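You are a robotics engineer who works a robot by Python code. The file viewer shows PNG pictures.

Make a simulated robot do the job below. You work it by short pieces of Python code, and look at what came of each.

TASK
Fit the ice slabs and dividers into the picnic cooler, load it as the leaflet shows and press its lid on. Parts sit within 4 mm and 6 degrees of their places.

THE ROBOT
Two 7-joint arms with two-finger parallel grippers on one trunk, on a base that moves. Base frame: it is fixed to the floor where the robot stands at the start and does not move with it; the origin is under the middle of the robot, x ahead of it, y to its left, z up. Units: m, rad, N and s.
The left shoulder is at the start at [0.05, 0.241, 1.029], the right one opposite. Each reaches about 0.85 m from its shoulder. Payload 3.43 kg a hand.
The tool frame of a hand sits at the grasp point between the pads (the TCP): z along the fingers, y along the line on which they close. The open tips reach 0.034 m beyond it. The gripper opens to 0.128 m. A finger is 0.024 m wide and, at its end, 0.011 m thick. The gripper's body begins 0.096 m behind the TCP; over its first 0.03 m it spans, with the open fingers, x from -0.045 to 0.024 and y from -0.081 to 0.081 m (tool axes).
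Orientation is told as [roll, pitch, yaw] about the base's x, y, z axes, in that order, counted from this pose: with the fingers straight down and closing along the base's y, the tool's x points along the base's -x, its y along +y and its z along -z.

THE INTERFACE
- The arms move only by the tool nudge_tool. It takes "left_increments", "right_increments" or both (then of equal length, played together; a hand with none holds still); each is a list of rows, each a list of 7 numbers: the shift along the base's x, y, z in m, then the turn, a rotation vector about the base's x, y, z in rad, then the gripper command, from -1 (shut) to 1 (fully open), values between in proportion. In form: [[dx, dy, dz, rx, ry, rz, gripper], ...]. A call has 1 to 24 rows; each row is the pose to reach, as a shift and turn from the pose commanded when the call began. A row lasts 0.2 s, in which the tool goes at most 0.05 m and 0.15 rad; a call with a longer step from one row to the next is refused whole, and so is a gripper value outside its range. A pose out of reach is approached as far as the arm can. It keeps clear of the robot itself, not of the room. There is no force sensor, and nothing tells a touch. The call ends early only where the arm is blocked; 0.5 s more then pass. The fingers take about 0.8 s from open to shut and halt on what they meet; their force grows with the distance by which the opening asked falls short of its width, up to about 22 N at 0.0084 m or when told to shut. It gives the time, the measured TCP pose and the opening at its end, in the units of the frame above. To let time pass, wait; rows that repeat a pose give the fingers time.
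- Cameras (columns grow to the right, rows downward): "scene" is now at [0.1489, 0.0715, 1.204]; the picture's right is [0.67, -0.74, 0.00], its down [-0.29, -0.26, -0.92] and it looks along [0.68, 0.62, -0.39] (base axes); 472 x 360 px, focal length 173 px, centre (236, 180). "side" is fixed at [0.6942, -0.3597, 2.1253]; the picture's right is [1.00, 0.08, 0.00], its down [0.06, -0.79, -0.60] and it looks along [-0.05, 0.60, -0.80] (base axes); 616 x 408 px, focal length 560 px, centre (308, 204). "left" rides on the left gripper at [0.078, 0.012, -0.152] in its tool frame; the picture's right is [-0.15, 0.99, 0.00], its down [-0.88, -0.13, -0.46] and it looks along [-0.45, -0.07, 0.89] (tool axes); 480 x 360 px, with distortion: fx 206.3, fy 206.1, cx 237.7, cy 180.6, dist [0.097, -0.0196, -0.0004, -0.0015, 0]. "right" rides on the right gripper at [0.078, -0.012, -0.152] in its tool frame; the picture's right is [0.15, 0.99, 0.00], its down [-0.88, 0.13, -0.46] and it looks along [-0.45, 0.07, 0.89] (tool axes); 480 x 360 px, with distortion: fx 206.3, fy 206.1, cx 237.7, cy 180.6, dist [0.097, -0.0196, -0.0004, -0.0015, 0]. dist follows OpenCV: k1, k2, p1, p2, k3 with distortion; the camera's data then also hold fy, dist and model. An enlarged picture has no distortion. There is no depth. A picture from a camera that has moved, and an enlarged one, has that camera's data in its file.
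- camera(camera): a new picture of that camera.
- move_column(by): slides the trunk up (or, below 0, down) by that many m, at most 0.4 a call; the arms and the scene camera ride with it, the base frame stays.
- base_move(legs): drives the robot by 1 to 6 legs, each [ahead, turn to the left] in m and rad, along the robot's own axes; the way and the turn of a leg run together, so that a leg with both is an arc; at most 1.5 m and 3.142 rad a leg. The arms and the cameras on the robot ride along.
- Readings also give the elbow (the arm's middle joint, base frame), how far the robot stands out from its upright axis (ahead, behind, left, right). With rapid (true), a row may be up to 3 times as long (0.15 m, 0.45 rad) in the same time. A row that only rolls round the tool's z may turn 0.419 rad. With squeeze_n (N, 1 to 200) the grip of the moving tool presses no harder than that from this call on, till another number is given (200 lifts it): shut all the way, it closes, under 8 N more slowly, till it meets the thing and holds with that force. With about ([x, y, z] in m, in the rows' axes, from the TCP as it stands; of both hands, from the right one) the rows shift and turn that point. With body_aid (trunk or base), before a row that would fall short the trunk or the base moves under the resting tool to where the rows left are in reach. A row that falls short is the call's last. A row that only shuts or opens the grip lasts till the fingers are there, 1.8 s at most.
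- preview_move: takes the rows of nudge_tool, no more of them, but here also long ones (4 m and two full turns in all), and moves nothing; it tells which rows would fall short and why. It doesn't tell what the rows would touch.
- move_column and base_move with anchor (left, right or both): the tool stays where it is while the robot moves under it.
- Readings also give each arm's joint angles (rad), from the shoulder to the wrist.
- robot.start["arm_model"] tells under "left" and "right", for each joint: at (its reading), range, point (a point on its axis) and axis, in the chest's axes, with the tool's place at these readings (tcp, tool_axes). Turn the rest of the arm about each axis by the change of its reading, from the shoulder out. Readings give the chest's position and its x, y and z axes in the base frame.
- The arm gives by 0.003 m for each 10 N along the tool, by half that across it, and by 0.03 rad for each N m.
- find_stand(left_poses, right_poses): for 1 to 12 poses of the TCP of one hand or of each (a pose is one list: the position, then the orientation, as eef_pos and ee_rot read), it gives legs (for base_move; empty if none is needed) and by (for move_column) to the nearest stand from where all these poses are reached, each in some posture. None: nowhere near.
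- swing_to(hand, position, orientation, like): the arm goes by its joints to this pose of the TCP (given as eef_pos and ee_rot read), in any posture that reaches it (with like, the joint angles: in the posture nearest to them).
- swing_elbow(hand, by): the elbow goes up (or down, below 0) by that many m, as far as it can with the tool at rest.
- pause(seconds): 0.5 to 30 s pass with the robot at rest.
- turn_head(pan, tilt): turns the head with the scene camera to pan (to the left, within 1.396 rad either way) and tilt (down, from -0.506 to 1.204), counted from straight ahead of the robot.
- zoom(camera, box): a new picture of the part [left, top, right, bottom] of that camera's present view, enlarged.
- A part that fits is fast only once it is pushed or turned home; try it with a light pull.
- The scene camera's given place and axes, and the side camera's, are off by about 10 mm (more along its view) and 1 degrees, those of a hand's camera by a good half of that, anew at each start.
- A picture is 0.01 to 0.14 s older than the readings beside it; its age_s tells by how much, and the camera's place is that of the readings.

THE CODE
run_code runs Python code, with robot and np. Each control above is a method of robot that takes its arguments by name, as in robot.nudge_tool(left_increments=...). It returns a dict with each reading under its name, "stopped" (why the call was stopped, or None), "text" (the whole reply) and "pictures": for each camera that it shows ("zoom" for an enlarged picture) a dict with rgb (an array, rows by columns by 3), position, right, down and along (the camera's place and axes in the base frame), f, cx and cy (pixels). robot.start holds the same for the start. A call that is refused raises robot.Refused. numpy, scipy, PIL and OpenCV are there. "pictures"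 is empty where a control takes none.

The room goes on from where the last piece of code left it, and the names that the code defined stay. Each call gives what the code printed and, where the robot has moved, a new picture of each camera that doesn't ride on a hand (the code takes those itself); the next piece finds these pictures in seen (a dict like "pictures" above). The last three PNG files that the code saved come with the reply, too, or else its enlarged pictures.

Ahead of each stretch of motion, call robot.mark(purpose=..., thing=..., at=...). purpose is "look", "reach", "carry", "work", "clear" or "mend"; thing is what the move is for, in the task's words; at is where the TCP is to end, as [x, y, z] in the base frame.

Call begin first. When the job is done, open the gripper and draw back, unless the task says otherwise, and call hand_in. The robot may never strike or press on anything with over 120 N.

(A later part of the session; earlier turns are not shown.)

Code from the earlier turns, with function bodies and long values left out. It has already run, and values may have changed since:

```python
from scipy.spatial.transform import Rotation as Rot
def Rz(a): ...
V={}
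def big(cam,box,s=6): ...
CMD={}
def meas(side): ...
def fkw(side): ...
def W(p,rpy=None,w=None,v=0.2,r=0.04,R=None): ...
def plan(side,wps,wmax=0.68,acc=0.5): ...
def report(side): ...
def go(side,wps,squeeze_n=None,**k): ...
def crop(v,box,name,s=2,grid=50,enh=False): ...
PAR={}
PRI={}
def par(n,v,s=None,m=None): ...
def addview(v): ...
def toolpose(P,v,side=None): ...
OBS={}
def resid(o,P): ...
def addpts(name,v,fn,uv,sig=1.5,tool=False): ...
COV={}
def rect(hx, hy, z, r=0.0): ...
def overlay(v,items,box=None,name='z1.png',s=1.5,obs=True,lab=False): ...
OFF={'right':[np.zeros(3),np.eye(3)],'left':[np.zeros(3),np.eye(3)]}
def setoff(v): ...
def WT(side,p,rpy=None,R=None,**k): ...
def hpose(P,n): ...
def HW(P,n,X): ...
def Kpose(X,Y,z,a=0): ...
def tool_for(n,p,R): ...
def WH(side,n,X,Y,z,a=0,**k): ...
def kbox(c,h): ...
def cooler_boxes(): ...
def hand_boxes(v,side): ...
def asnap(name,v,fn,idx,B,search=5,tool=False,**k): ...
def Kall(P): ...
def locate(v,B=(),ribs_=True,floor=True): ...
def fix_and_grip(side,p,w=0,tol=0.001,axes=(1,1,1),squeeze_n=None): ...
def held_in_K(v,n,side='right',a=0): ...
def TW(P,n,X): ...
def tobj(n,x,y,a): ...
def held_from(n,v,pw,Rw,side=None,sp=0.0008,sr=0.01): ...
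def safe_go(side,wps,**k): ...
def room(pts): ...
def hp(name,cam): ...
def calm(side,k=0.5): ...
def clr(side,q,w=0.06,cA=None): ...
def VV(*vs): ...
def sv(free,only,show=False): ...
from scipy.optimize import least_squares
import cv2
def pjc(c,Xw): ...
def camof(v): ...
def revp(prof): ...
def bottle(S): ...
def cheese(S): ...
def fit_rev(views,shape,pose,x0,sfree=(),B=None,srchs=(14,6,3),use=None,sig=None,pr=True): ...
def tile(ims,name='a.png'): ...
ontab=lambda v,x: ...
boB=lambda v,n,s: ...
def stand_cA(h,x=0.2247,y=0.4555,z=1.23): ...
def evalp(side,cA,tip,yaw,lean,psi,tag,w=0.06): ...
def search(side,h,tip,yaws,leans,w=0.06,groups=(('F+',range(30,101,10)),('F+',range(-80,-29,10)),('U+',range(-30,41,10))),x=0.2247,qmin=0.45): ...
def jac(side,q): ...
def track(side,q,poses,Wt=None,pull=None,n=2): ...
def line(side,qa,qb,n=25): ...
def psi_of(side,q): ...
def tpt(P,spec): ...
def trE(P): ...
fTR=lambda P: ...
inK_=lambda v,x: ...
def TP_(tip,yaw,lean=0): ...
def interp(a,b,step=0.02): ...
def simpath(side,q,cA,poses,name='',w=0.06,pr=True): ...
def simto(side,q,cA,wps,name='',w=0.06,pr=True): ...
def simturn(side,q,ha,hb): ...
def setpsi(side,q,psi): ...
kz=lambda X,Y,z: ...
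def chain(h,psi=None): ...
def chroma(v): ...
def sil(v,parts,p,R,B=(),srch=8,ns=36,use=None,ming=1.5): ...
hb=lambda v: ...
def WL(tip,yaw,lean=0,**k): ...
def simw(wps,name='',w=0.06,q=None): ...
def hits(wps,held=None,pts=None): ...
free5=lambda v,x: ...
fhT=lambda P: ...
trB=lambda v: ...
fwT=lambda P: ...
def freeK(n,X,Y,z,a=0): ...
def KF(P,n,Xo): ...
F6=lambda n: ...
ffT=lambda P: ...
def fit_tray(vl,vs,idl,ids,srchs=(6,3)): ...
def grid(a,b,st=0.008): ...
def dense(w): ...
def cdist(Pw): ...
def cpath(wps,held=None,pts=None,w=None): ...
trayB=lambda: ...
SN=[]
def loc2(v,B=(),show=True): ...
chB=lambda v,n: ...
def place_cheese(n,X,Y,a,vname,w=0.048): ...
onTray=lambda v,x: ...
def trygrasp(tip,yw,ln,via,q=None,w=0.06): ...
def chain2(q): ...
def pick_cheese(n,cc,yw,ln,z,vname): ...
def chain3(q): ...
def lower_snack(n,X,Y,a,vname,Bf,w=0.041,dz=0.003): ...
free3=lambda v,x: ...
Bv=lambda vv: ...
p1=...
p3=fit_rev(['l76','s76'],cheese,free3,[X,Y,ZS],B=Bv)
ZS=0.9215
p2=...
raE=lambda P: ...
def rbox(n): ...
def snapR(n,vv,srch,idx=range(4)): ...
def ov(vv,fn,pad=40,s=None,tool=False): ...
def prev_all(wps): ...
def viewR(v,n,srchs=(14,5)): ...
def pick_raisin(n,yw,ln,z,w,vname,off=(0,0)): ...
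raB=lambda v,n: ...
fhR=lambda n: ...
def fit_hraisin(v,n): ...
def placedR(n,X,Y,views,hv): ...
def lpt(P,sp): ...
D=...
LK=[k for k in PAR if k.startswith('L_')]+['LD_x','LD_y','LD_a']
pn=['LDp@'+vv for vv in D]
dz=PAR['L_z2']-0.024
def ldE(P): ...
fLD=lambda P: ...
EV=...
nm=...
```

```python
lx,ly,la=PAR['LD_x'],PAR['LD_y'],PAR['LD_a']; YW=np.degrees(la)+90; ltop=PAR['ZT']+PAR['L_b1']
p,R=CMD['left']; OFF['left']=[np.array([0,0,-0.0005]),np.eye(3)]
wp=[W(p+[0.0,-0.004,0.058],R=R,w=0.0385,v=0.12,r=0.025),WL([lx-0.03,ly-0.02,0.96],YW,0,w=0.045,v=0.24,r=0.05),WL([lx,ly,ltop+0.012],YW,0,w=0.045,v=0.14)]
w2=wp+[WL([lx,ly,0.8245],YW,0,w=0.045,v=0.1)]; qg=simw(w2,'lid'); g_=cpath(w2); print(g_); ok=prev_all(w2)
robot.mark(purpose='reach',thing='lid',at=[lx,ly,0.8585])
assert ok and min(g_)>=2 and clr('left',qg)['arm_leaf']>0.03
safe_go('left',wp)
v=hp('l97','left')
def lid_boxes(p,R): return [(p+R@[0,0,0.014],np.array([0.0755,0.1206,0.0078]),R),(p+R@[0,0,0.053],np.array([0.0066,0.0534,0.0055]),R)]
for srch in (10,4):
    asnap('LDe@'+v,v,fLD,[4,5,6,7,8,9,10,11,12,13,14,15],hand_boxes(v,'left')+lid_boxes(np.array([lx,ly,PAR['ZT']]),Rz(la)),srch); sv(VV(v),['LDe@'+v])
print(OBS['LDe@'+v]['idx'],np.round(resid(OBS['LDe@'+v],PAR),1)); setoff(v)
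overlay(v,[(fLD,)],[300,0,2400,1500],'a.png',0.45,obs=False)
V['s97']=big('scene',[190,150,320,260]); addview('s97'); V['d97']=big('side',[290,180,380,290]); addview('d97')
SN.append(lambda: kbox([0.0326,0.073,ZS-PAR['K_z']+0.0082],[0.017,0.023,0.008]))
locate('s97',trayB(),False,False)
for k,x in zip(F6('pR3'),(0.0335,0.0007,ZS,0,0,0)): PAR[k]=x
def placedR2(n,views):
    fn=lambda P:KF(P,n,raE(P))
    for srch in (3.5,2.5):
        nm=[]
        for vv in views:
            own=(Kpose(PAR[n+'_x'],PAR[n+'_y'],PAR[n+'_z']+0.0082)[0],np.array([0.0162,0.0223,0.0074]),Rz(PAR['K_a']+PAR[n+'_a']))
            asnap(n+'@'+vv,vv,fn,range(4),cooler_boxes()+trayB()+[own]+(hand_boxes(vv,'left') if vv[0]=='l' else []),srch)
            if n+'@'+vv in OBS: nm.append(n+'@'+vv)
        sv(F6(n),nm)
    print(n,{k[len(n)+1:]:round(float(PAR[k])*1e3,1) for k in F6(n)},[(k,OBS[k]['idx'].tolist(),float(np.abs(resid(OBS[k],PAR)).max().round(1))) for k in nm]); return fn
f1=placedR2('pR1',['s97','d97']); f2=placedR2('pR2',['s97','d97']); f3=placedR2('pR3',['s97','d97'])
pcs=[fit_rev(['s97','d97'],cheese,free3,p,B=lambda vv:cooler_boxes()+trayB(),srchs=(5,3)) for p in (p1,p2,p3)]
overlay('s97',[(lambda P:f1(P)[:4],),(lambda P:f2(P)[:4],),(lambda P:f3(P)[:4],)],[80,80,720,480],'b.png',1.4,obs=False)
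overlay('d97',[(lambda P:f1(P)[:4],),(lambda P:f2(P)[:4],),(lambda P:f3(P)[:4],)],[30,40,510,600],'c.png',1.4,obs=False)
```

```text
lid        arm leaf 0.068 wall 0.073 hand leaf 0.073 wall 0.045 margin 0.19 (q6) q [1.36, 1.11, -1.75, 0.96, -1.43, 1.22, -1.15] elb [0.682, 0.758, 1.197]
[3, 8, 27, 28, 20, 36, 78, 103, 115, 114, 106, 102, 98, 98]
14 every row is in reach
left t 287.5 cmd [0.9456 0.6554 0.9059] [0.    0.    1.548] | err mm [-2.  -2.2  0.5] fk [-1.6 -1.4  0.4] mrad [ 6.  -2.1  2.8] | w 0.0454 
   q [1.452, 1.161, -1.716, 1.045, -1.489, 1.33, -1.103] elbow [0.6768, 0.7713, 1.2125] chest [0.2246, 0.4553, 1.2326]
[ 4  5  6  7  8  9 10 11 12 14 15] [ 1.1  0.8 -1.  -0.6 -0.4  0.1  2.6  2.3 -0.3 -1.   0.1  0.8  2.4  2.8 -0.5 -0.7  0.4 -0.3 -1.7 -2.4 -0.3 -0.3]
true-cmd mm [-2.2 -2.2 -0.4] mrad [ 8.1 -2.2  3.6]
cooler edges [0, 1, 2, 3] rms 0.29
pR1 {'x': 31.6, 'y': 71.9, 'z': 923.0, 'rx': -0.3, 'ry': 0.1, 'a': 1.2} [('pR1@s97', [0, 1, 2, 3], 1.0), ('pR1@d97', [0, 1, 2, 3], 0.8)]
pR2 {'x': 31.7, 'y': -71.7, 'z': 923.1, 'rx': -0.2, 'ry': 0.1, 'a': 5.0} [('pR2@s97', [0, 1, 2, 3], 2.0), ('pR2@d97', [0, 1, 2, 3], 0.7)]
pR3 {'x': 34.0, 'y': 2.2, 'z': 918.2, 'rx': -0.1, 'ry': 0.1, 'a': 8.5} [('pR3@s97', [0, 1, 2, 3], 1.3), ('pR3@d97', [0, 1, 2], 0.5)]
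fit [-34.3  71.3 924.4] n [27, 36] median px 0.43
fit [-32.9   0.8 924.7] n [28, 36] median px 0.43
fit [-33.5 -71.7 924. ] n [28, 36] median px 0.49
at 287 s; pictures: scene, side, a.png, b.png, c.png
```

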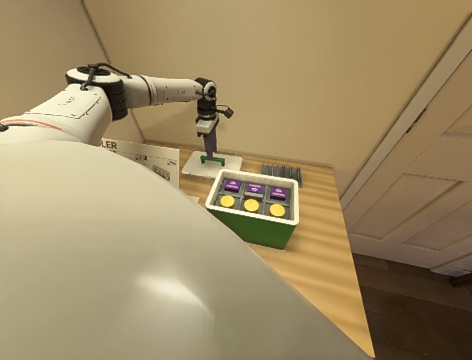

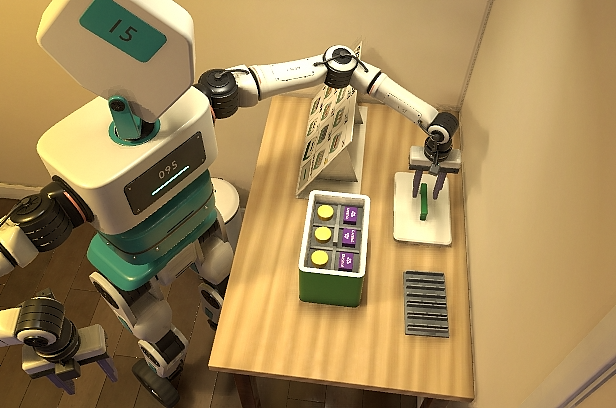

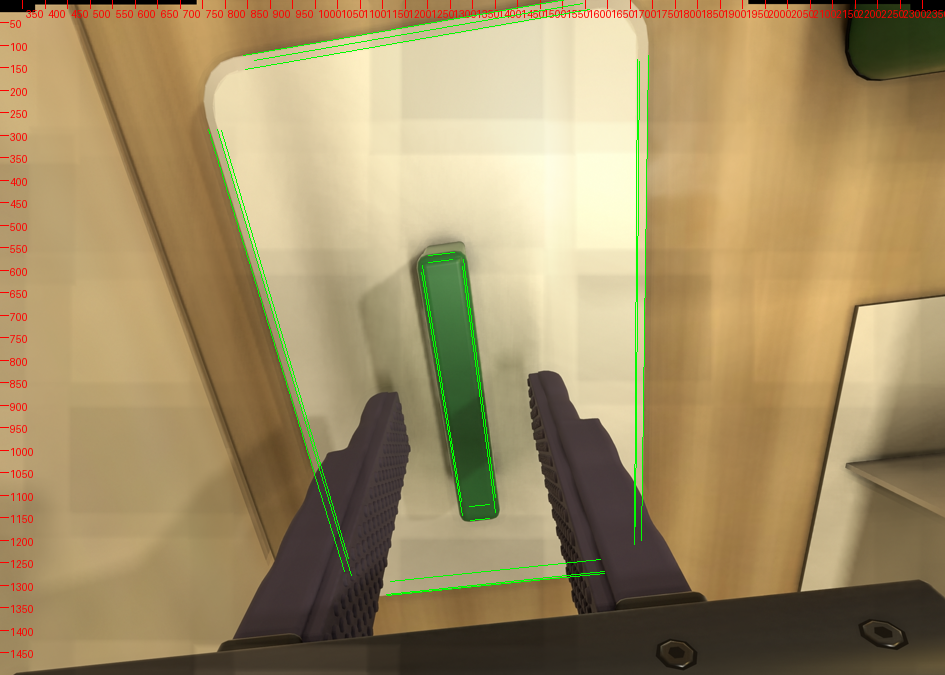

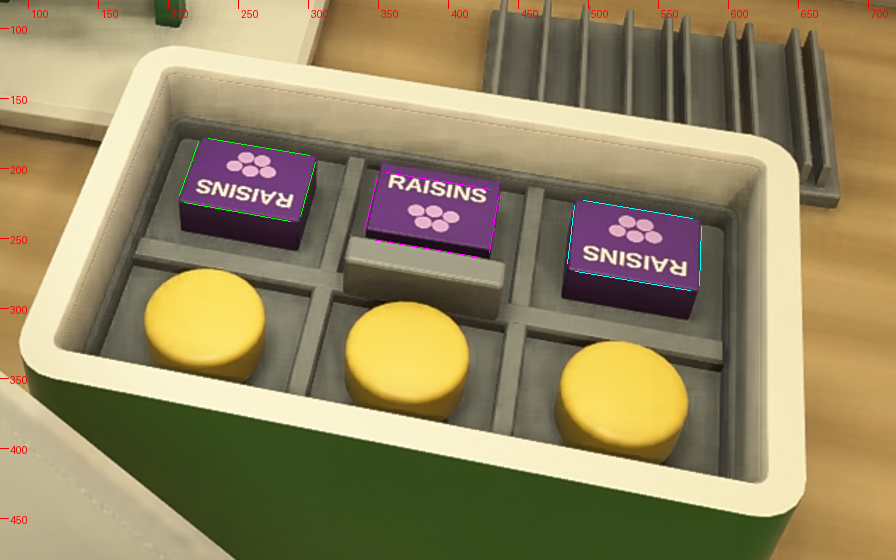

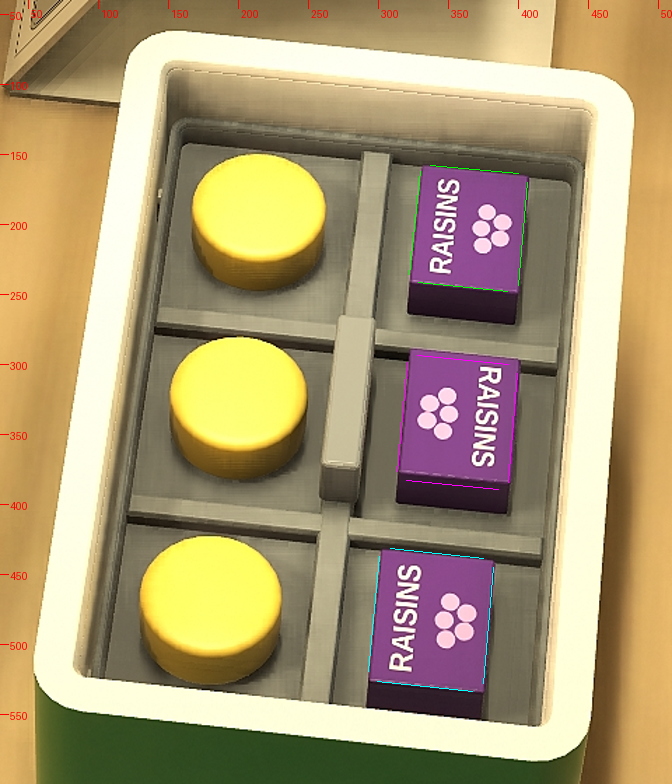

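```python
for k,x in zip(F6('pR3'),(0.0325,0.0005,0.923,0,0,0)): PAR[k]=x
PRI['pR3_z']=(0.923,0.0002)
for srch in (3,2):
    asnap('pR3@d97','d97',f3,[0,1,2,3],cooler_boxes(),srch); asnap('pR3@s97','s97',f3,[0,2,3],cooler_boxes(),srch)
    sv(F6('pR3'),['pR3@d97','pR3@s97'])
print({k:round(float(PAR[k])*1e3,1) for k in F6('pR3')},[np.round(resid(OBS[k],PAR),1).tolist() for k in ('pR3@d97','pR3@s97')])
im=tile([ov('d97',lambda P:f3(P)[:4],30),ov('s97',lambda P:f3(P)[:4],30)],'b.png')
assert np.hypot(PAR['pR3_x']-0.0331,PAR['pR3_y'])<0.003
calm('left')
tipg=[lx,ly,0.8247]; pg,Rg=TP_(tipg,YW,0)
safe_go('left',[WL(tipg,YW,0,w=0.045,v=0.08)])
fix_and_grip('left',pg,0,tol=0.0015,squeeze_n=200)
v=hp('l98','left')
for srch in (10,4):
    asnap('LDe@'+v,v,fLD,[4,5,6,7,8,9,10,11,12,13,14,15],hand_boxes(v,'left')+lid_boxes(np.array([lx,ly,PAR['ZT']]),Rz(la)),srch); sv(VV(v),['LDe@'+v])
print(OBS['LDe@'+v]['idx'],np.round(resid(OBS['LDe@'+v],PAR),1))
held_from('hLD',v,np.array([lx,ly,PAR['ZT']]),Rz(la)); print(hpose(PAR,'hLD'))
fhL=lambda P:HW(P,'hLD',ldE(P))
overlay(v,[(fhL,True)],[300,0,2400,1500],'a.png',0.45,obs=False)
```

```text
{'pR3_x': 33.8, 'pR3_y': 1.4, 'pR3_z': 923.1, 'pR3_rx': -0.2, 'pR3_ry': 0.0, 'pR3_a': 7.3} [[0.1, -0.1, -0.7, -0.8, -0.1, 0.1], [0.7, 0.8]]
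left t 288.6 cmd [0.9469 0.6567 0.8593] [0.002 0.008 1.545] | err mm [ 0.5  0.7 -0.3] fk [-0.3  0.5  0.6] mrad [4.2 2.9 6.3] | w 0.0454 
   q [1.34, 1.107, -1.712, 0.941, -1.44, 1.232, -1.164] elbow [0.6827, 0.7582, 1.1962] chest [0.2248, 0.4554, 1.2326]
left over mm [-1.4 -1.9 -0.7]
left t 289.7 cmd [0.9454 0.6548 0.8587] [0.002 0.008 1.545] | err mm [ 0.5 -0.3  0.6] fk [0.3 0.5 0.1] mrad [4.2 0.9 6.4] | w 0.0176 
   q [1.339, 1.107, -1.714, 0.949, -1.443, 1.227, -1.154] elbow [0.6807, 0.7583, 1.1962] chest [0.2247, 0.4553, 1.2326]
[ 4  5  8  9 10 12 14 15] [ 0.8  1.3 -1.5 -0.9 -0.9 -0.1  0.6 -0.6  0.4  0.3  0.5  0.3  0.   0.1 -0.8 -0.8]
(array([-0.0006,  0.    ,  0.0582]), array([[ 0.0035, -1.    ,  0.0034],
       [-1.    , -0.0035,  0.0022],
       [-0.0021, -0.0034, -1.    ]]))
at 290 s; pictures: scene, side, b.png, a.png
```

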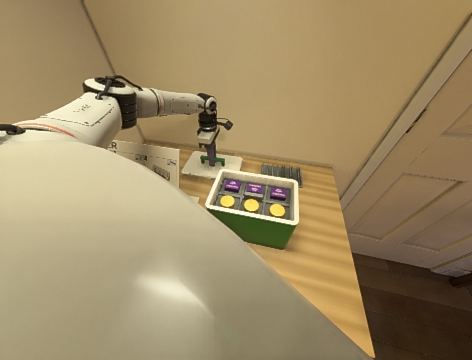

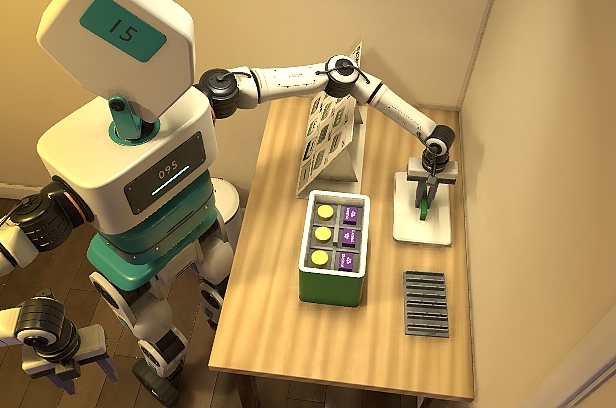

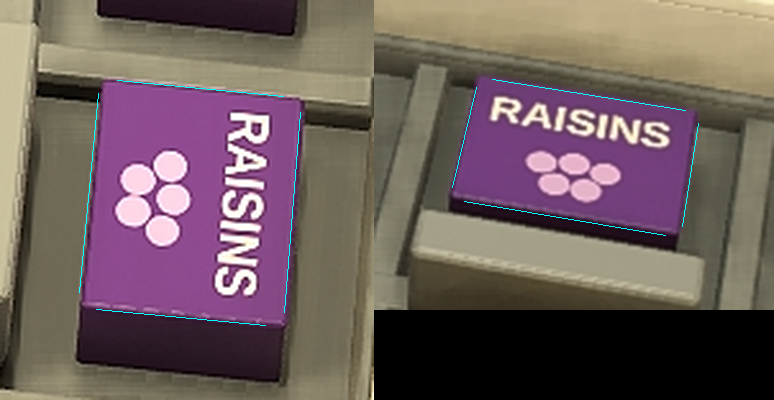

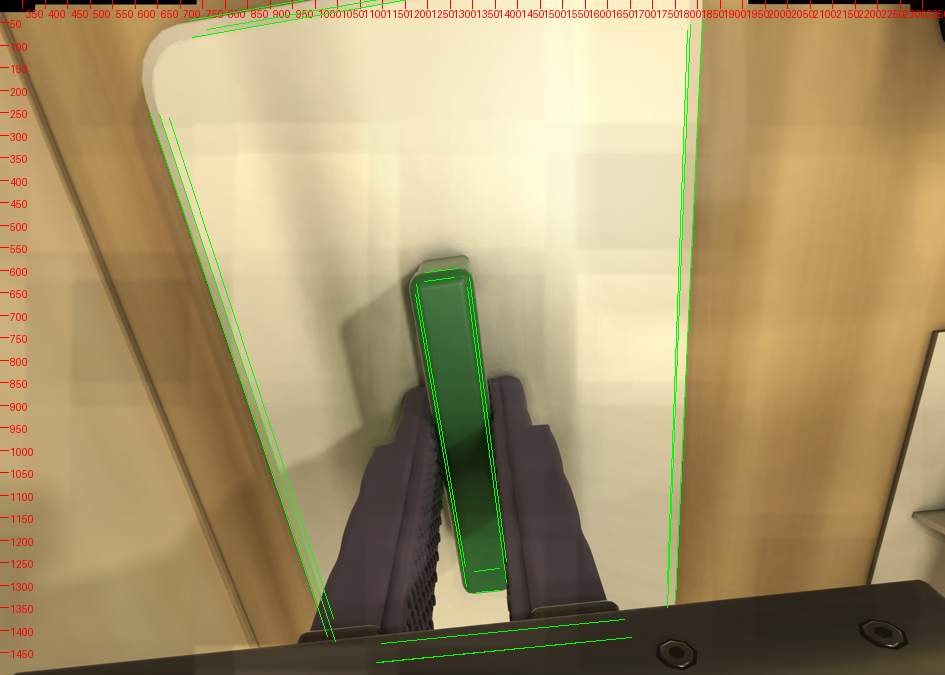

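```python
calm('left',0)
lp_=grid((-0.081,-0.126,0.0),(0.081,0.126,0.0225),0.012)
ZL=0.9558-PAR['L_z0']
wp=[WT('left',[lx-0.004,ly-0.012,1.03],[0,0,la+np.pi/2],v=0.18,r=0.05),WH('left','hLD',0.10,0.035,0.982,a=0,v=0.22,r=0.06),WH('left','hLD',0.008,0.003,0.978,a=0,v=0.18,r=0.015),WH('left','hLD',0,0,0.966,a=0,v=0.07)]
qe=simw(wp,'lid on'); g_=cpath(wp,'hLD',lp_,0.018); print(g_)
ll=[room(HW(PAR,'hLD',lp_)@r[1].T+r[0]) for r in plan('left',wp)]; lo=min(a.min() for a,b in ll); print('lid to leaflet',lo.round(3),'wall',min(b.min() for a,b in ll).round(3))
assert min(g_)>=9 and lo>0.03
robot.mark(purpose='carry',thing='lid',at=[float(t) for t in tool_for('hLD',*Kpose(0,0,ZL,0))[0]])
safe_go('left',wp)
v=hp('l99','left'); V['s99']=big('scene',[190,130,320,260]); addview('s99'); V['d99']=big('side',[285,165,385,315]); addview('d99')
fwL=lambda P:HW(P,'hLD',ldE(P))@toolpose(P,'l99','left')[1].T+toolpose(P,'l99','left')[0]
overlay('s99',[(lambda P:Kall(P)[:8],),(fwL,)],[30,120,760,760],'a.png',1.5,obs=False)
overlay('d99',[(lambda P:Kall(P)[:8],),(lambda P:fwL(P)[[2,4,5,6,10]],)],[40,300,560,880],'b.png',1.5,obs=False)
overlay(v,[(fwL,)],[0,0,2703,1500],'c.png',0.4,obs=False)
```

```text
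lid on     arm leaf 0.071 wall 0.073 hand leaf 0.111 wall 0.045 margin 0.37 (q6) q [1.7, 1.1, -1.63, 2.07, -1.49, 1.58, -0.03] elb [0.686, 0.753, 1.252]
[77, 77, 76, 76, 74, 62, 39, 23, 24, 25, 25, 24, 22, 17, 10]
lid to leaflet 0.057 wall 0.047
left t 293.1 cmd [0.7022 0.4505 1.0253] [0.004 0.012 1.534] | err mm [ 0.1 -1.1 -0.4] fk [-0.4 -0.8 -0.7] mrad [5.7 3.7 2.8] | w 0.0176 
   q [1.721, 1.089, -1.644, 2.061, -1.473, 1.585, -0.024] elbow [0.6846, 0.7508, 1.2541] chest [0.2246, 0.4555, 1.2301]
at 293 s; pictures: scene, side, a.png, b.png, c.png
```

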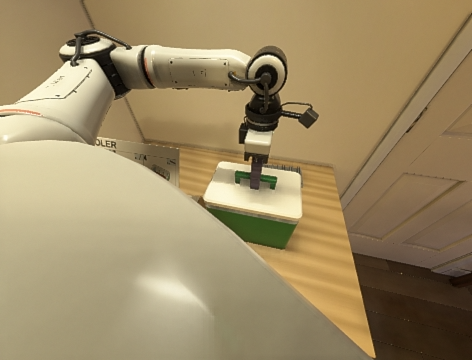

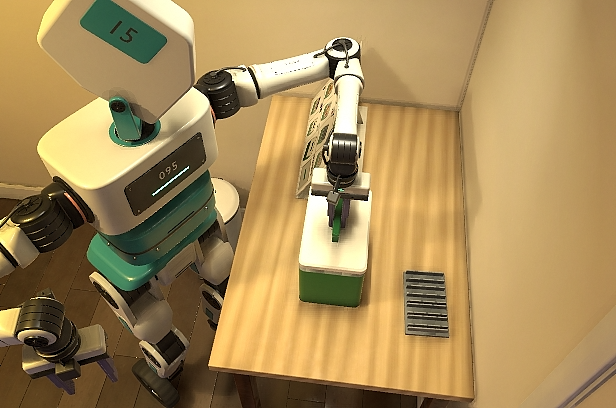

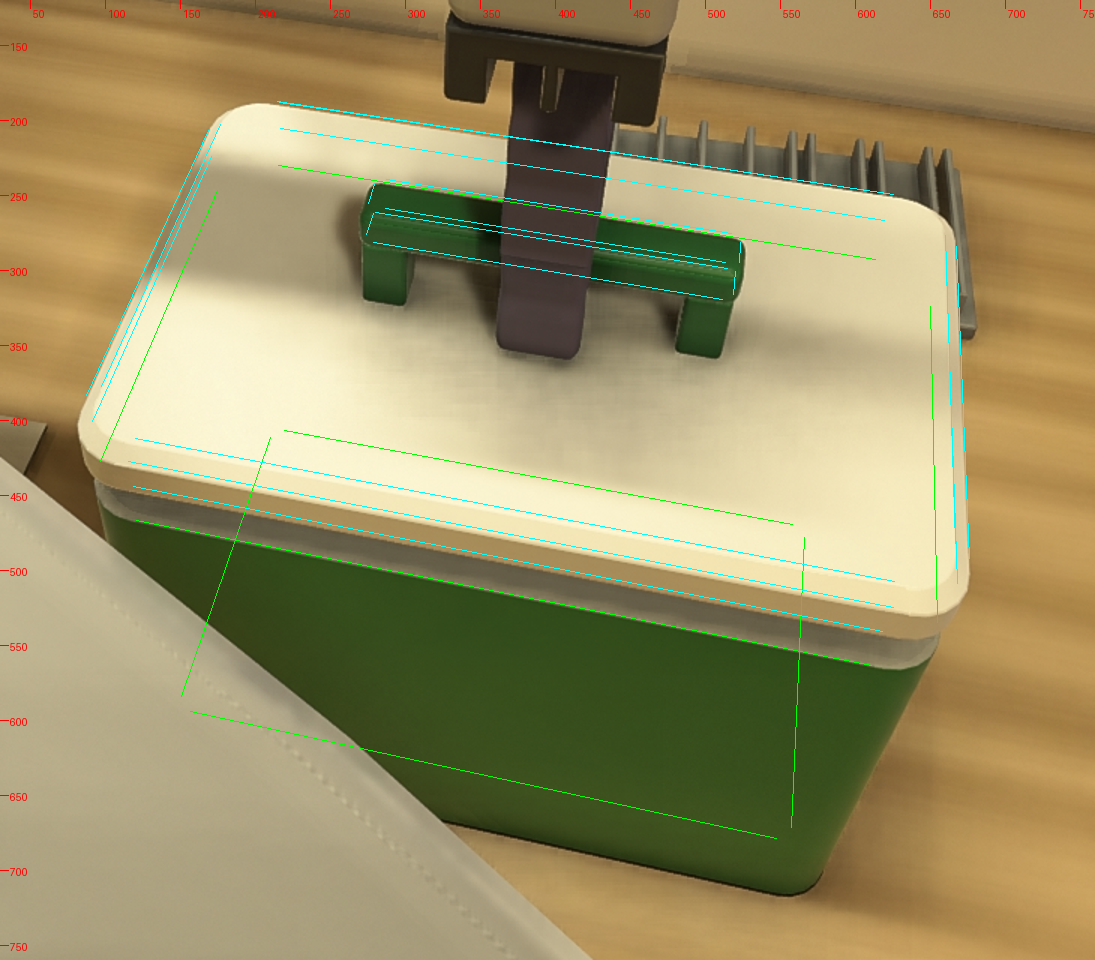

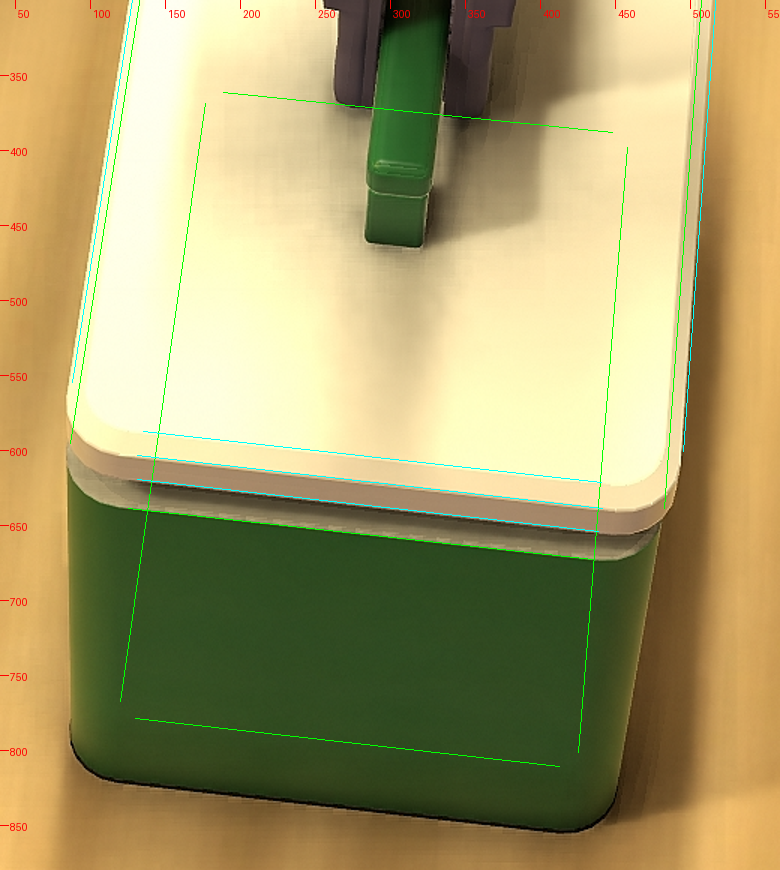

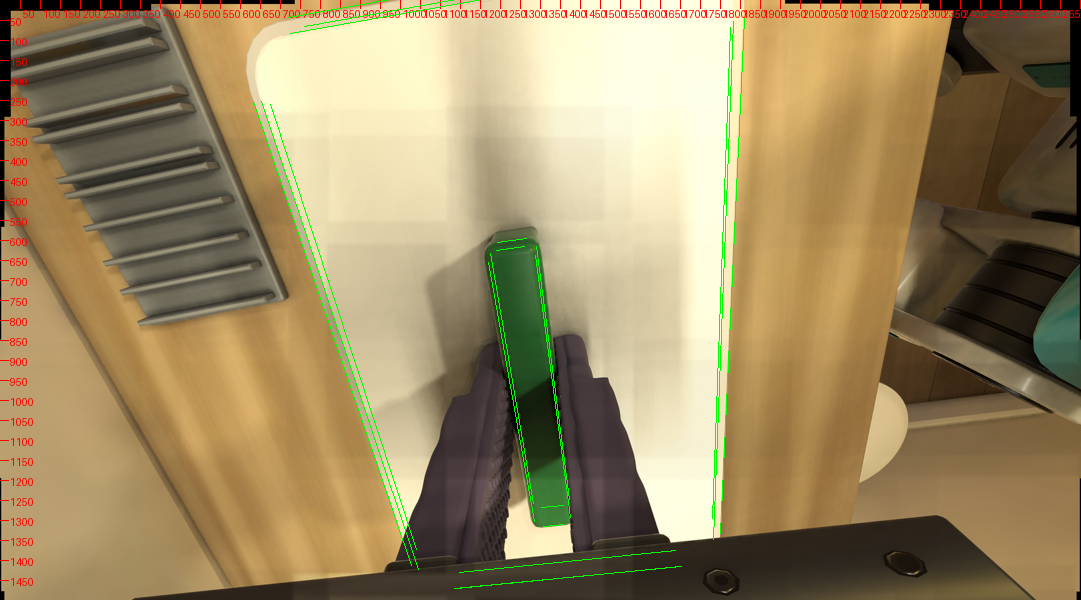

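```python
def shift(va,vb,box):
    """pixel shift of a fixed patch (box in va's pixels) from va to vb, beyond the crop offset"""
    A=cv2.cvtColor(V[va]['rgb'],cv2.COLOR_RGB2GRAY).astype(np.float32); Bm=cv2.cvtColor(V[vb]['rgb'],cv2.COLOR_RGB2GRAY).astype(np.float32)
    gm=lambda I:np.hypot(cv2.Sobel(I,cv2.CV_32F,1,0),cv2.Sobel(I,cv2.CV_32F,0,1))
    A,Bm=gm(A),gm(Bm); ox,oy=V[vb]['cx']-V[va]['cx'],V[vb]['cy']-V[va]['cy']; ix,iy=int(round(ox)),int(round(oy))
    t=A[box[1]:box[3],box[0]:box[2]]; s=Bm[box[1]+iy-8:box[3]+iy+8,box[0]+ix-8:box[2]+ix+8]
    m=cv2.matchTemplate(s,t,cv2.TM_CCOEFF_NORMED); j,i=np.unravel_index(m.argmax(),m.shape)
    sub=lambda a,b,c:0.5*(a-c)/(a-2*b+c)
    return np.array([i-8+sub(m[j,i-1],m[j,i],m[j,i+1])+ix-ox,j-8+sub(m[j-1,i],m[j,i],m[j+1,i])+iy-oy]),round(float(m.max()),2)
def tie(vs):
    sh=[shift('s97',vs,b) for b in ([500,560,590,610],[560,430,655,470],[600,95,670,125])]; print(vs,[(s.round(2).tolist(),q) for s,q in sh])
    c0=camof('s97'); ref=[Kpose(-0.08,-0.12,0.80)[0],Kpose(-0.08,-0.12,0.955)[0],Kpose(-0.08,0.12,0.955)[0],Kpose(0.08,0.12,0.955)[0],Kpose(0.08,-0.12,0.955)[0],Kpose(-0.08,0.12,0.80)[0]]
    d=np.mean([s for s,q in sh[:2]],0); uv=pjc(c0,np.array(ref))+[V[vs]['cx']-V['s97']['cx'],V[vs]['cy']-V['s97']['cy']]+d
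    addpts('tie@'+vs,vs,lambda P,ref=np.array(ref):ref,uv,sig=0.3); sv(VV(vs),['tie@'+vs]); print(np.abs(resid(OBS['tie@'+vs],PAR)).max().round(2))
tie('s99')
asnap('K@d97','d97',Kall,[0,1,2,3],cooler_boxes(),5); o=OBS['K@d97']; print(o['idx'],np.round(resid(o,PAR),1))
cx0,cy0=V['d97']['cx'],V['d97']['cy']
def rr(x):
    V['d97']['cx'],V['d97']['cy']=cx0+x[0],cy0+x[1]; return resid(OBS['K@d97'],PAR)
DOFF=least_squares(rr,[0,0]).x; print(DOFF,np.round(rr(DOFF),1))
V['d99']['cx']+=DOFF[0]; V['d99']['cy']+=DOFF[1]
freeK('fL',0,0,0.966,0); ffL=lambda P:KF(P,'fL',ldE(P))
def fit_lid(vs,vd,vl=None,srchs=(4,3,2.5),ids=(0,4,8,9,6,10,11),idd=(2,6,10,4,5)):
    for srch in srchs:
        Bh=hand_boxes(vl,'left') if vl else []
        asnap('fL@'+vs,vs,ffL,list(ids),Bh,srch); asnap('fL@'+vd,vd,ffL,list(idd),Bh,srch)
        nm=['fL@'+vs,'fL@'+vd]; sv(F6('fL'),nm)
    for k in nm: print(k,OBS[k]['idx'].tolist(),np.round(resid(OBS[k],PAR),1).tolist())
    print({k:(round(float(PAR[k])*1e3,1),round(float(COV[k])*1e3,1)) for k in F6('fL')})
    return KF(PAR,'fL',[[0,0,0]])[0],Rz(PAR['K_a'])@Rot.from_rotvec([PAR['fL_rx'],PAR['fL_ry'],0]).as_matrix()@Rz(PAR['fL_a'])
held_in_K('l99','hLD','left',0)
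PAR['fL_x']=0.0005; PAR['fL_z']=0.9655
pw,Rw=fit_lid('s99','d99','l99')
overlay('s99',[(lambda P:Kall(P)[:1],),(lambda P:ffL(P)[[0,4,8,9,6,10,11,13,16]],)],[30,120,760,620],'a.png',1.7,obs=False)
overlay('d99',[(lambda P:Kall(P)[2:3],),(lambda P:ffL(P)[[2,4,5,6,10]],)],[40,400,560,700],'b.png',2.2,obs=False)
```

```text
s99 [([0.18, -1.86], 0.93), ([1.04, -2.79], 0.92), ([0.98, -2.52], 0.94)]
0.42
[0 1 2 3] [-2.8 -2.5 -1.2 -1.3 -0.3 -0.2 -1.3 -1. ]
[-1.8615 -0.9253] [-0.8 -0.5  0.7  0.7  0.4  0.6 -0.6 -0.3]
hLD in cooler mm [  1.5   0.1 966.7] mrad [-2.6  5.8 -0.8]
fL@s99 [0, 4, 8, 9, 6, 10, 11] [0.6, -0.4, -0.0, -0.7, 0.0, -0.7, 0.6, 0.3, -0.4, -0.4, 0.6, 0.5, -1.8, -0.8]
fL@d99 [2, 6, 10, 4, 5] [-0.5, 0.4, -0.4, 1.1, 0.0, 1.1, -0.7, 0.2, 0.5, 0.3]
{'fL_x': (1.3, 0.2), 'fL_y': (0.4, 0.2), 'fL_z': (965.7, 0.3), 'fL_rx': (1.7, 2.9), 'fL_ry': (0.8, 3.4), 'fL_a': (0.9, 1.7)}
at 293 s; pictures: a.png, b.png
```

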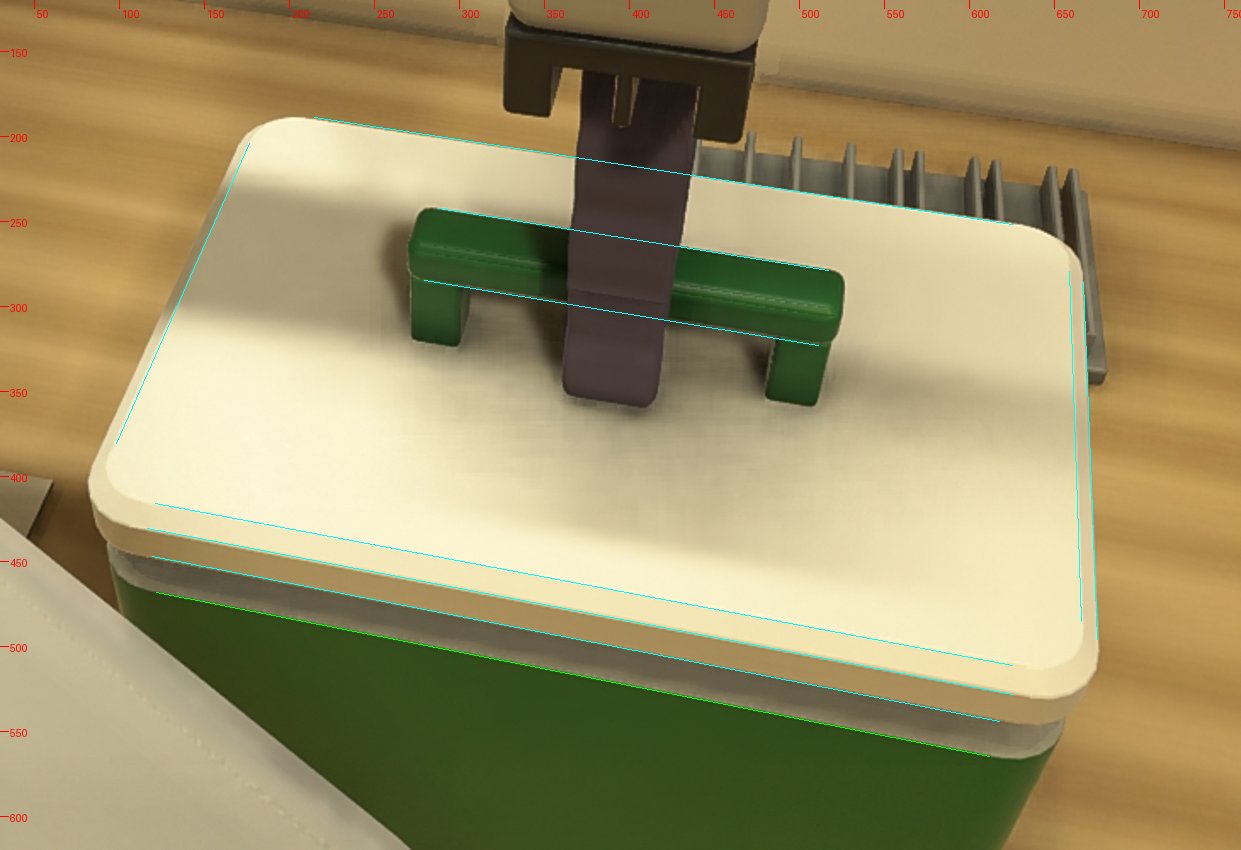

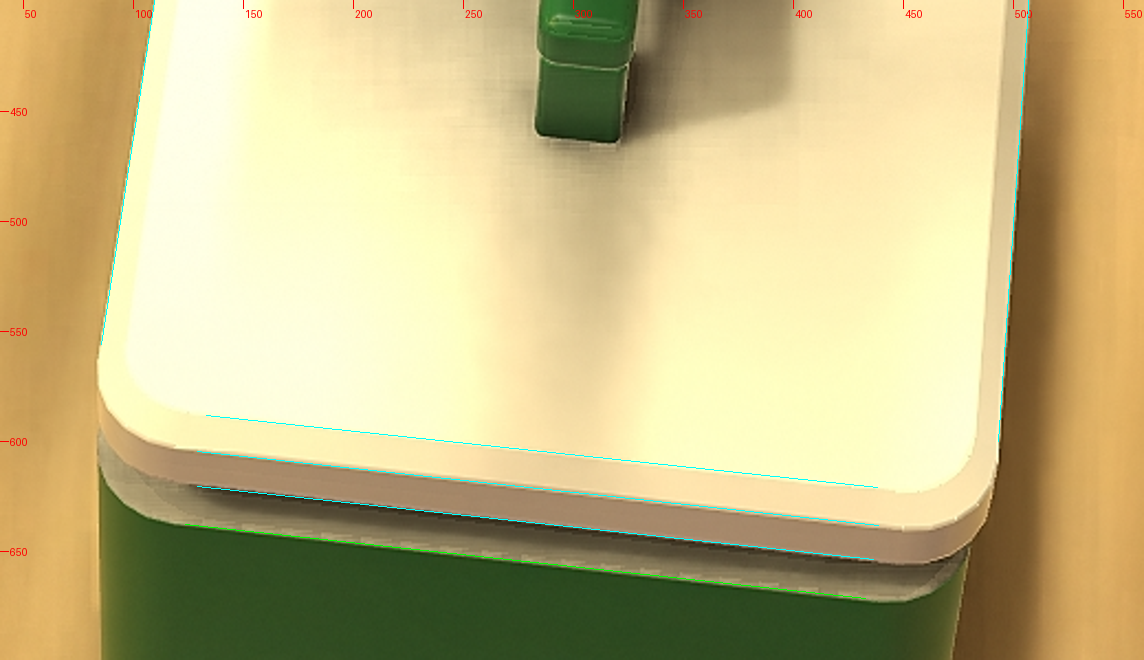

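```python
p0,R0=CMD['left'][0].copy(),CMD['left'][1].copy()
robot.mark(purpose='carry',thing='cooler lid',at=[0.7009,0.4501,1.0096])
p1=p0+np.array([-0.0012,-0.0004,-0.0080])
wps=[W(p1,R=R0,v=0.02)]
print(len(plan('left',wps)))
go('left',wps); report('left')
vs,vd,vl='s100','d100','l100'
hp(vl,'left')
V[vs]=big('scene',[190,130,320,260]); addview(vs); tie(vs)
V[vd]=big('side',[285,165,385,315]); addview(vd); V[vd]['cx']+=DOFF[0]; V[vd]['cy']+=DOFF[1]
PAR['fL_z']=PAR['fL_z']-0.008; PAR['fL_x']-=0.0012; PAR['fL_y']-=0.0004
pw,Rw=fit_lid(vs,vd,vl); print(pw)
overlay(vs,[(lambda P:Kall(P)[:1],),(lambda P:ffL(P)[[0,4,8,9,6,10,11,13,16]],)],[30,120,760,620],'a.png',1.7,obs=False)
overlay(vd,[(lambda P:Kall(P)[2:3],),(lambda P:ffL(P)[[2,4,5,6,10]],)],[40,400,560,700],'b.png',2,obs=False)
```

```text
3
left t 294.2 cmd [0.701  0.4501 1.0173] [-0.015  0.016 -0.   ] | err mm [ 1.6 -0.5 -1.8] fk [ 0.2 -1.3 -0.4] mrad [   1.7   10.9 1537. ] | w 0.0176 
   q [1.705, 1.089, -1.651, 2.066, -1.491, 1.567, -0.021] elbow [0.6884, 0.7481, 1.2493] chest [0.2246, 0.4556, 1.2301]
left t 294.2 cmd [0.701  0.4501 1.0173] [-0.015  0.016 -0.   ] | err mm [ 1.6 -0.5 -1.8] fk [ 0.2 -1.3 -0.4] mrad [   1.7   10.9 1537. ] | w 0.0176 
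   q [1.705, 1.089, -1.651, 2.066, -1.491, 1.567, -0.021] elbow [0.6884, 0.7481, 1.2493] chest [0.2246, 0.4556, 1.2301]
s100 [([0.2, -1.85], 0.92), ([1.0, -2.7], 0.66), ([0.94, -2.4], 0.94)]
0.41
fL@s100 [0, 4, 8, 9, 6, 10, 11] [0.6, -0.4, 0.0, -0.7, 0.0, -0.7, 0.7, 0.3, -0.3, -0.4, 0.7, 0.3, -1.9, -0.9]
fL@d100 [2, 6, 10, 4, 5] [-0.6, 0.5, -0.4, 1.1, 0.1, 1.1, -0.7, 0.2, 0.4, 0.3]
{'fL_x': (0.4, 0.2), 'fL_y': (-0.2, 0.2), 'fL_z': (957.8, 0.3), 'fL_rx': (0.5, 2.9), 'fL_ry': (1.3, 3.4), 'fL_a': (0.5, 1.6)}
[0.7007 0.4494 0.9578]
at 294 s; pictures: scene, side, a.png, b.png
```

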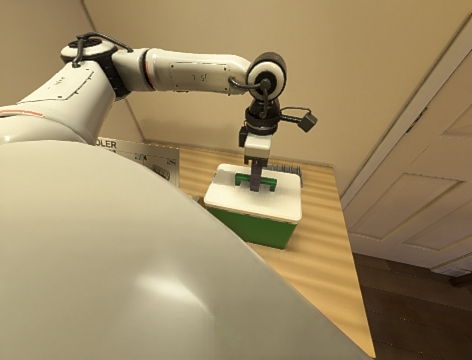

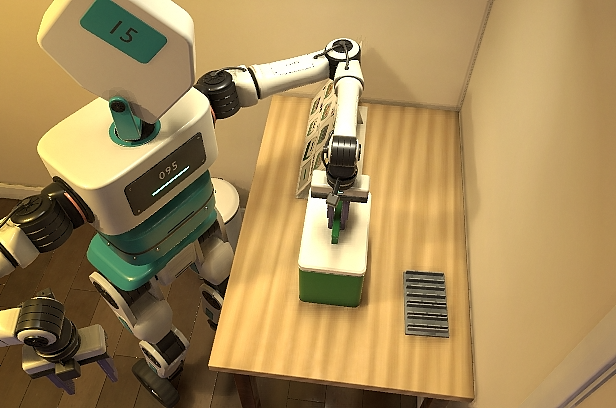

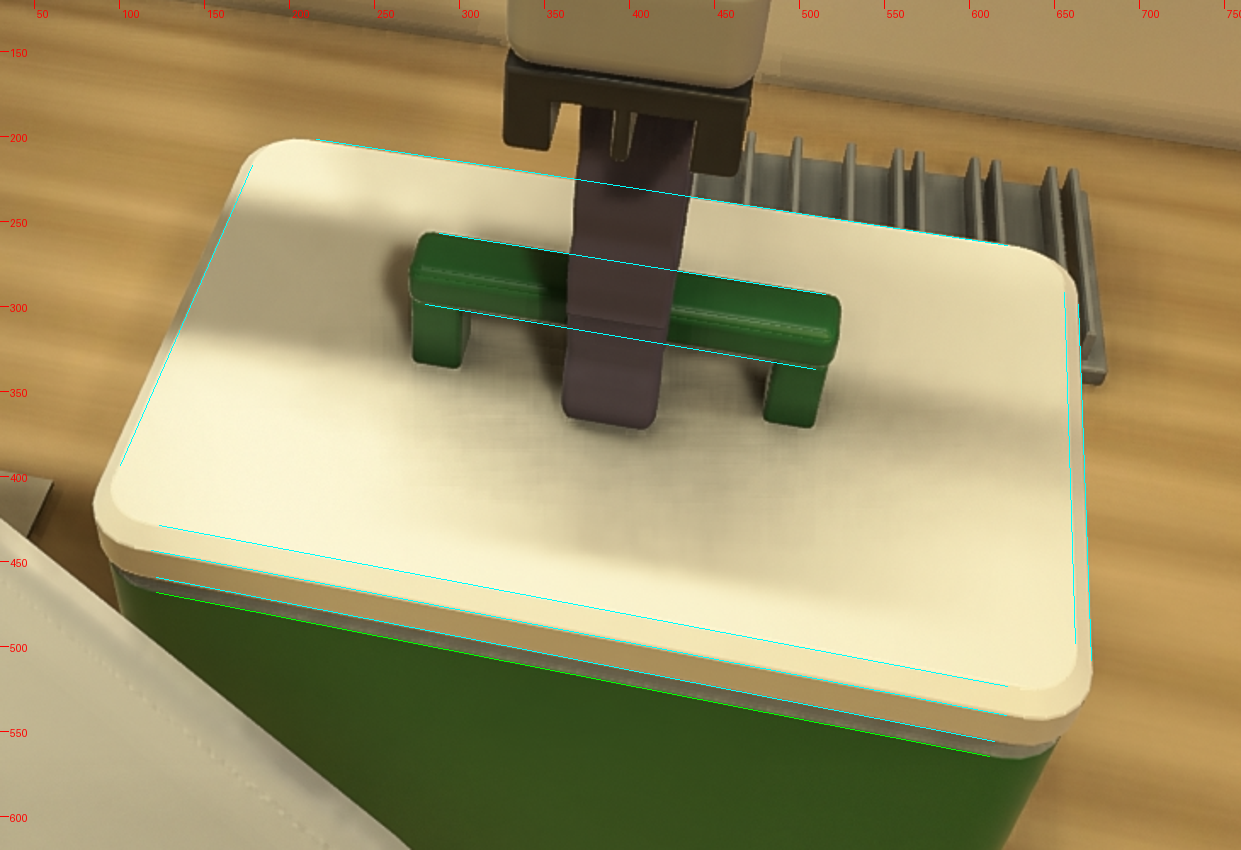

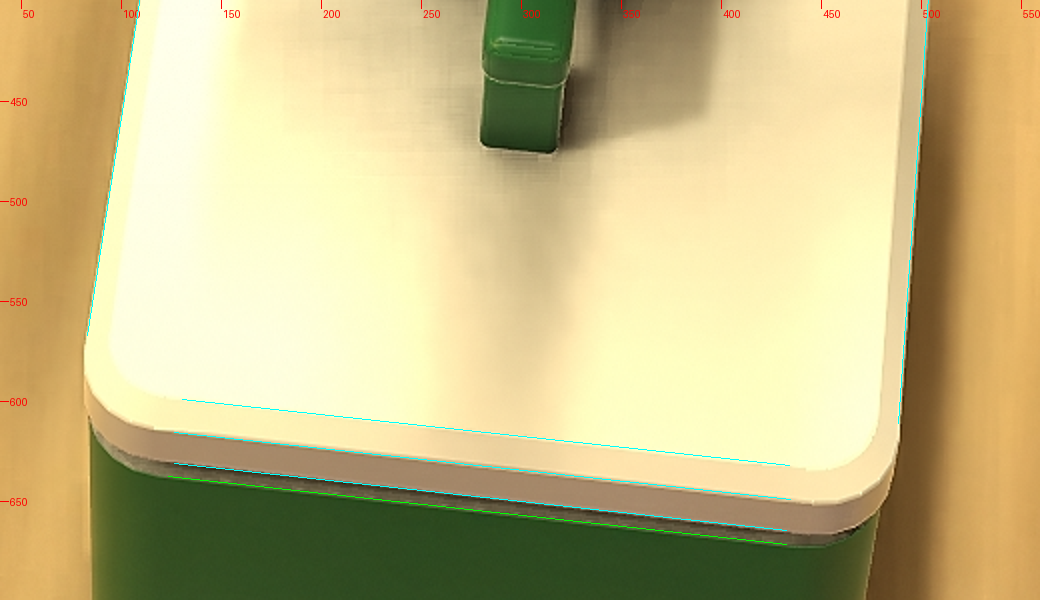

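```python
p0,R0=CMD['left'][0].copy(),CMD['left'][1].copy()
m0=meas('left')[0].copy(); f0=fkw('left')[0].copy()
robot.mark(purpose='work',thing='cooler lid',at=[0.7008,0.4502,1.0085])
p1=np.array([p0[0]-0.0002,p0[1]+0.0001,1.0005])
wps=[W(p1,R=R0,v=0.014)]
print(len(plan('left',wps)))
go('left',wps); report('left')
print('moved',((meas('left')[0]-m0)*1e3).round(1),((fkw('left')[0]-f0)*1e3).round(1))
vs,vd,vl='s101','d101','l101'
hp(vl,'left')
V[vs]=big('scene',[190,130,320,260]); addview(vs); tie(vs)
V[vd]=big('side',[285,165,385,315]); addview(vd); V[vd]['cx']+=DOFF[0]; V[vd]['cy']+=DOFF[1]
PAR['fL_z']=max(ZL,0.9578+(meas('left')[0]-m0)[2])
pw,Rw=fit_lid(vs,vd,vl); print(pw)
overlay(vs,[(lambda P:Kall(P)[:1],),(lambda P:ffL(P)[[0,4,8,9,6,10,11,13,16]],)],[30,120,760,620],'a.png',1.7,obs=False)
overlay(vd,[(lambda P:Kall(P)[2:3],),(lambda P:ffL(P)[[2,4,5,6,10]],)],[40,400,560,700],'b.png',2,obs=False)
```

```text
7
left t 295.7 cmd [0.7008 0.4502 1.0005] [-0.015  0.016 -0.   ] | err mm [-0.5 -1.   9.9] fk [ 1.1 -1.1 11.5] mrad [  -4.6    6.3 1537. ] | w 0.0176 
   q [1.702, 1.089, -1.677, 2.068, -1.51, 1.543, -0.021] elbow [0.6892, 0.7519, 1.2517] chest [0.224, 0.4558, 1.2332]
left t 295.7 cmd [0.7008 0.4502 1.0005] [-0.015  0.016 -0.   ] | err mm [-0.5 -1.   9.9] fk [ 1.1 -1.1 11.5] mrad [  -4.6    6.3 1537. ] | w 0.0176 
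   q [1.702, 1.089, -1.677, 2.068, -1.51, 1.543, -0.021] elbow [0.6892, 0.7519, 1.2517] chest [0.224, 0.4558, 1.2332]
moved [-2.3 -0.4 -5.1] [ 0.7  0.3 -4.8]
s101 [([-0.46, -0.85], 0.95), ([1.16, -0.84], 0.78), ([-0.21, 0.34], 0.92)]
0.3
fL@s101 [0, 4, 8, 9, 6, 10, 11] [0.2, -0.2, -0.0, 0.1, -0.0, -0.2, 0.6, 0.3, -0.8, -0.6, 0.3, 0.2, 0.1, 0.2]
fL@d101 [2, 6, 10, 4, 5] [-0.4, -0.1, -0.2, 0.4, 0.2, 0.6, -0.8, -0.5, 0.5, 0.2]
{'fL_x': (0.4, 0.2), 'fL_y': (0.2, 0.2), 'fL_z': (950.8, 0.3), 'fL_rx': (-0.0, 2.8), 'fL_ry': (0.3, 3.4), 'fL_a': (-0.4, 1.6)}
[0.7008 0.4498 0.9508]
at 296 s; pictures: scene, side, a.png, b.png
```

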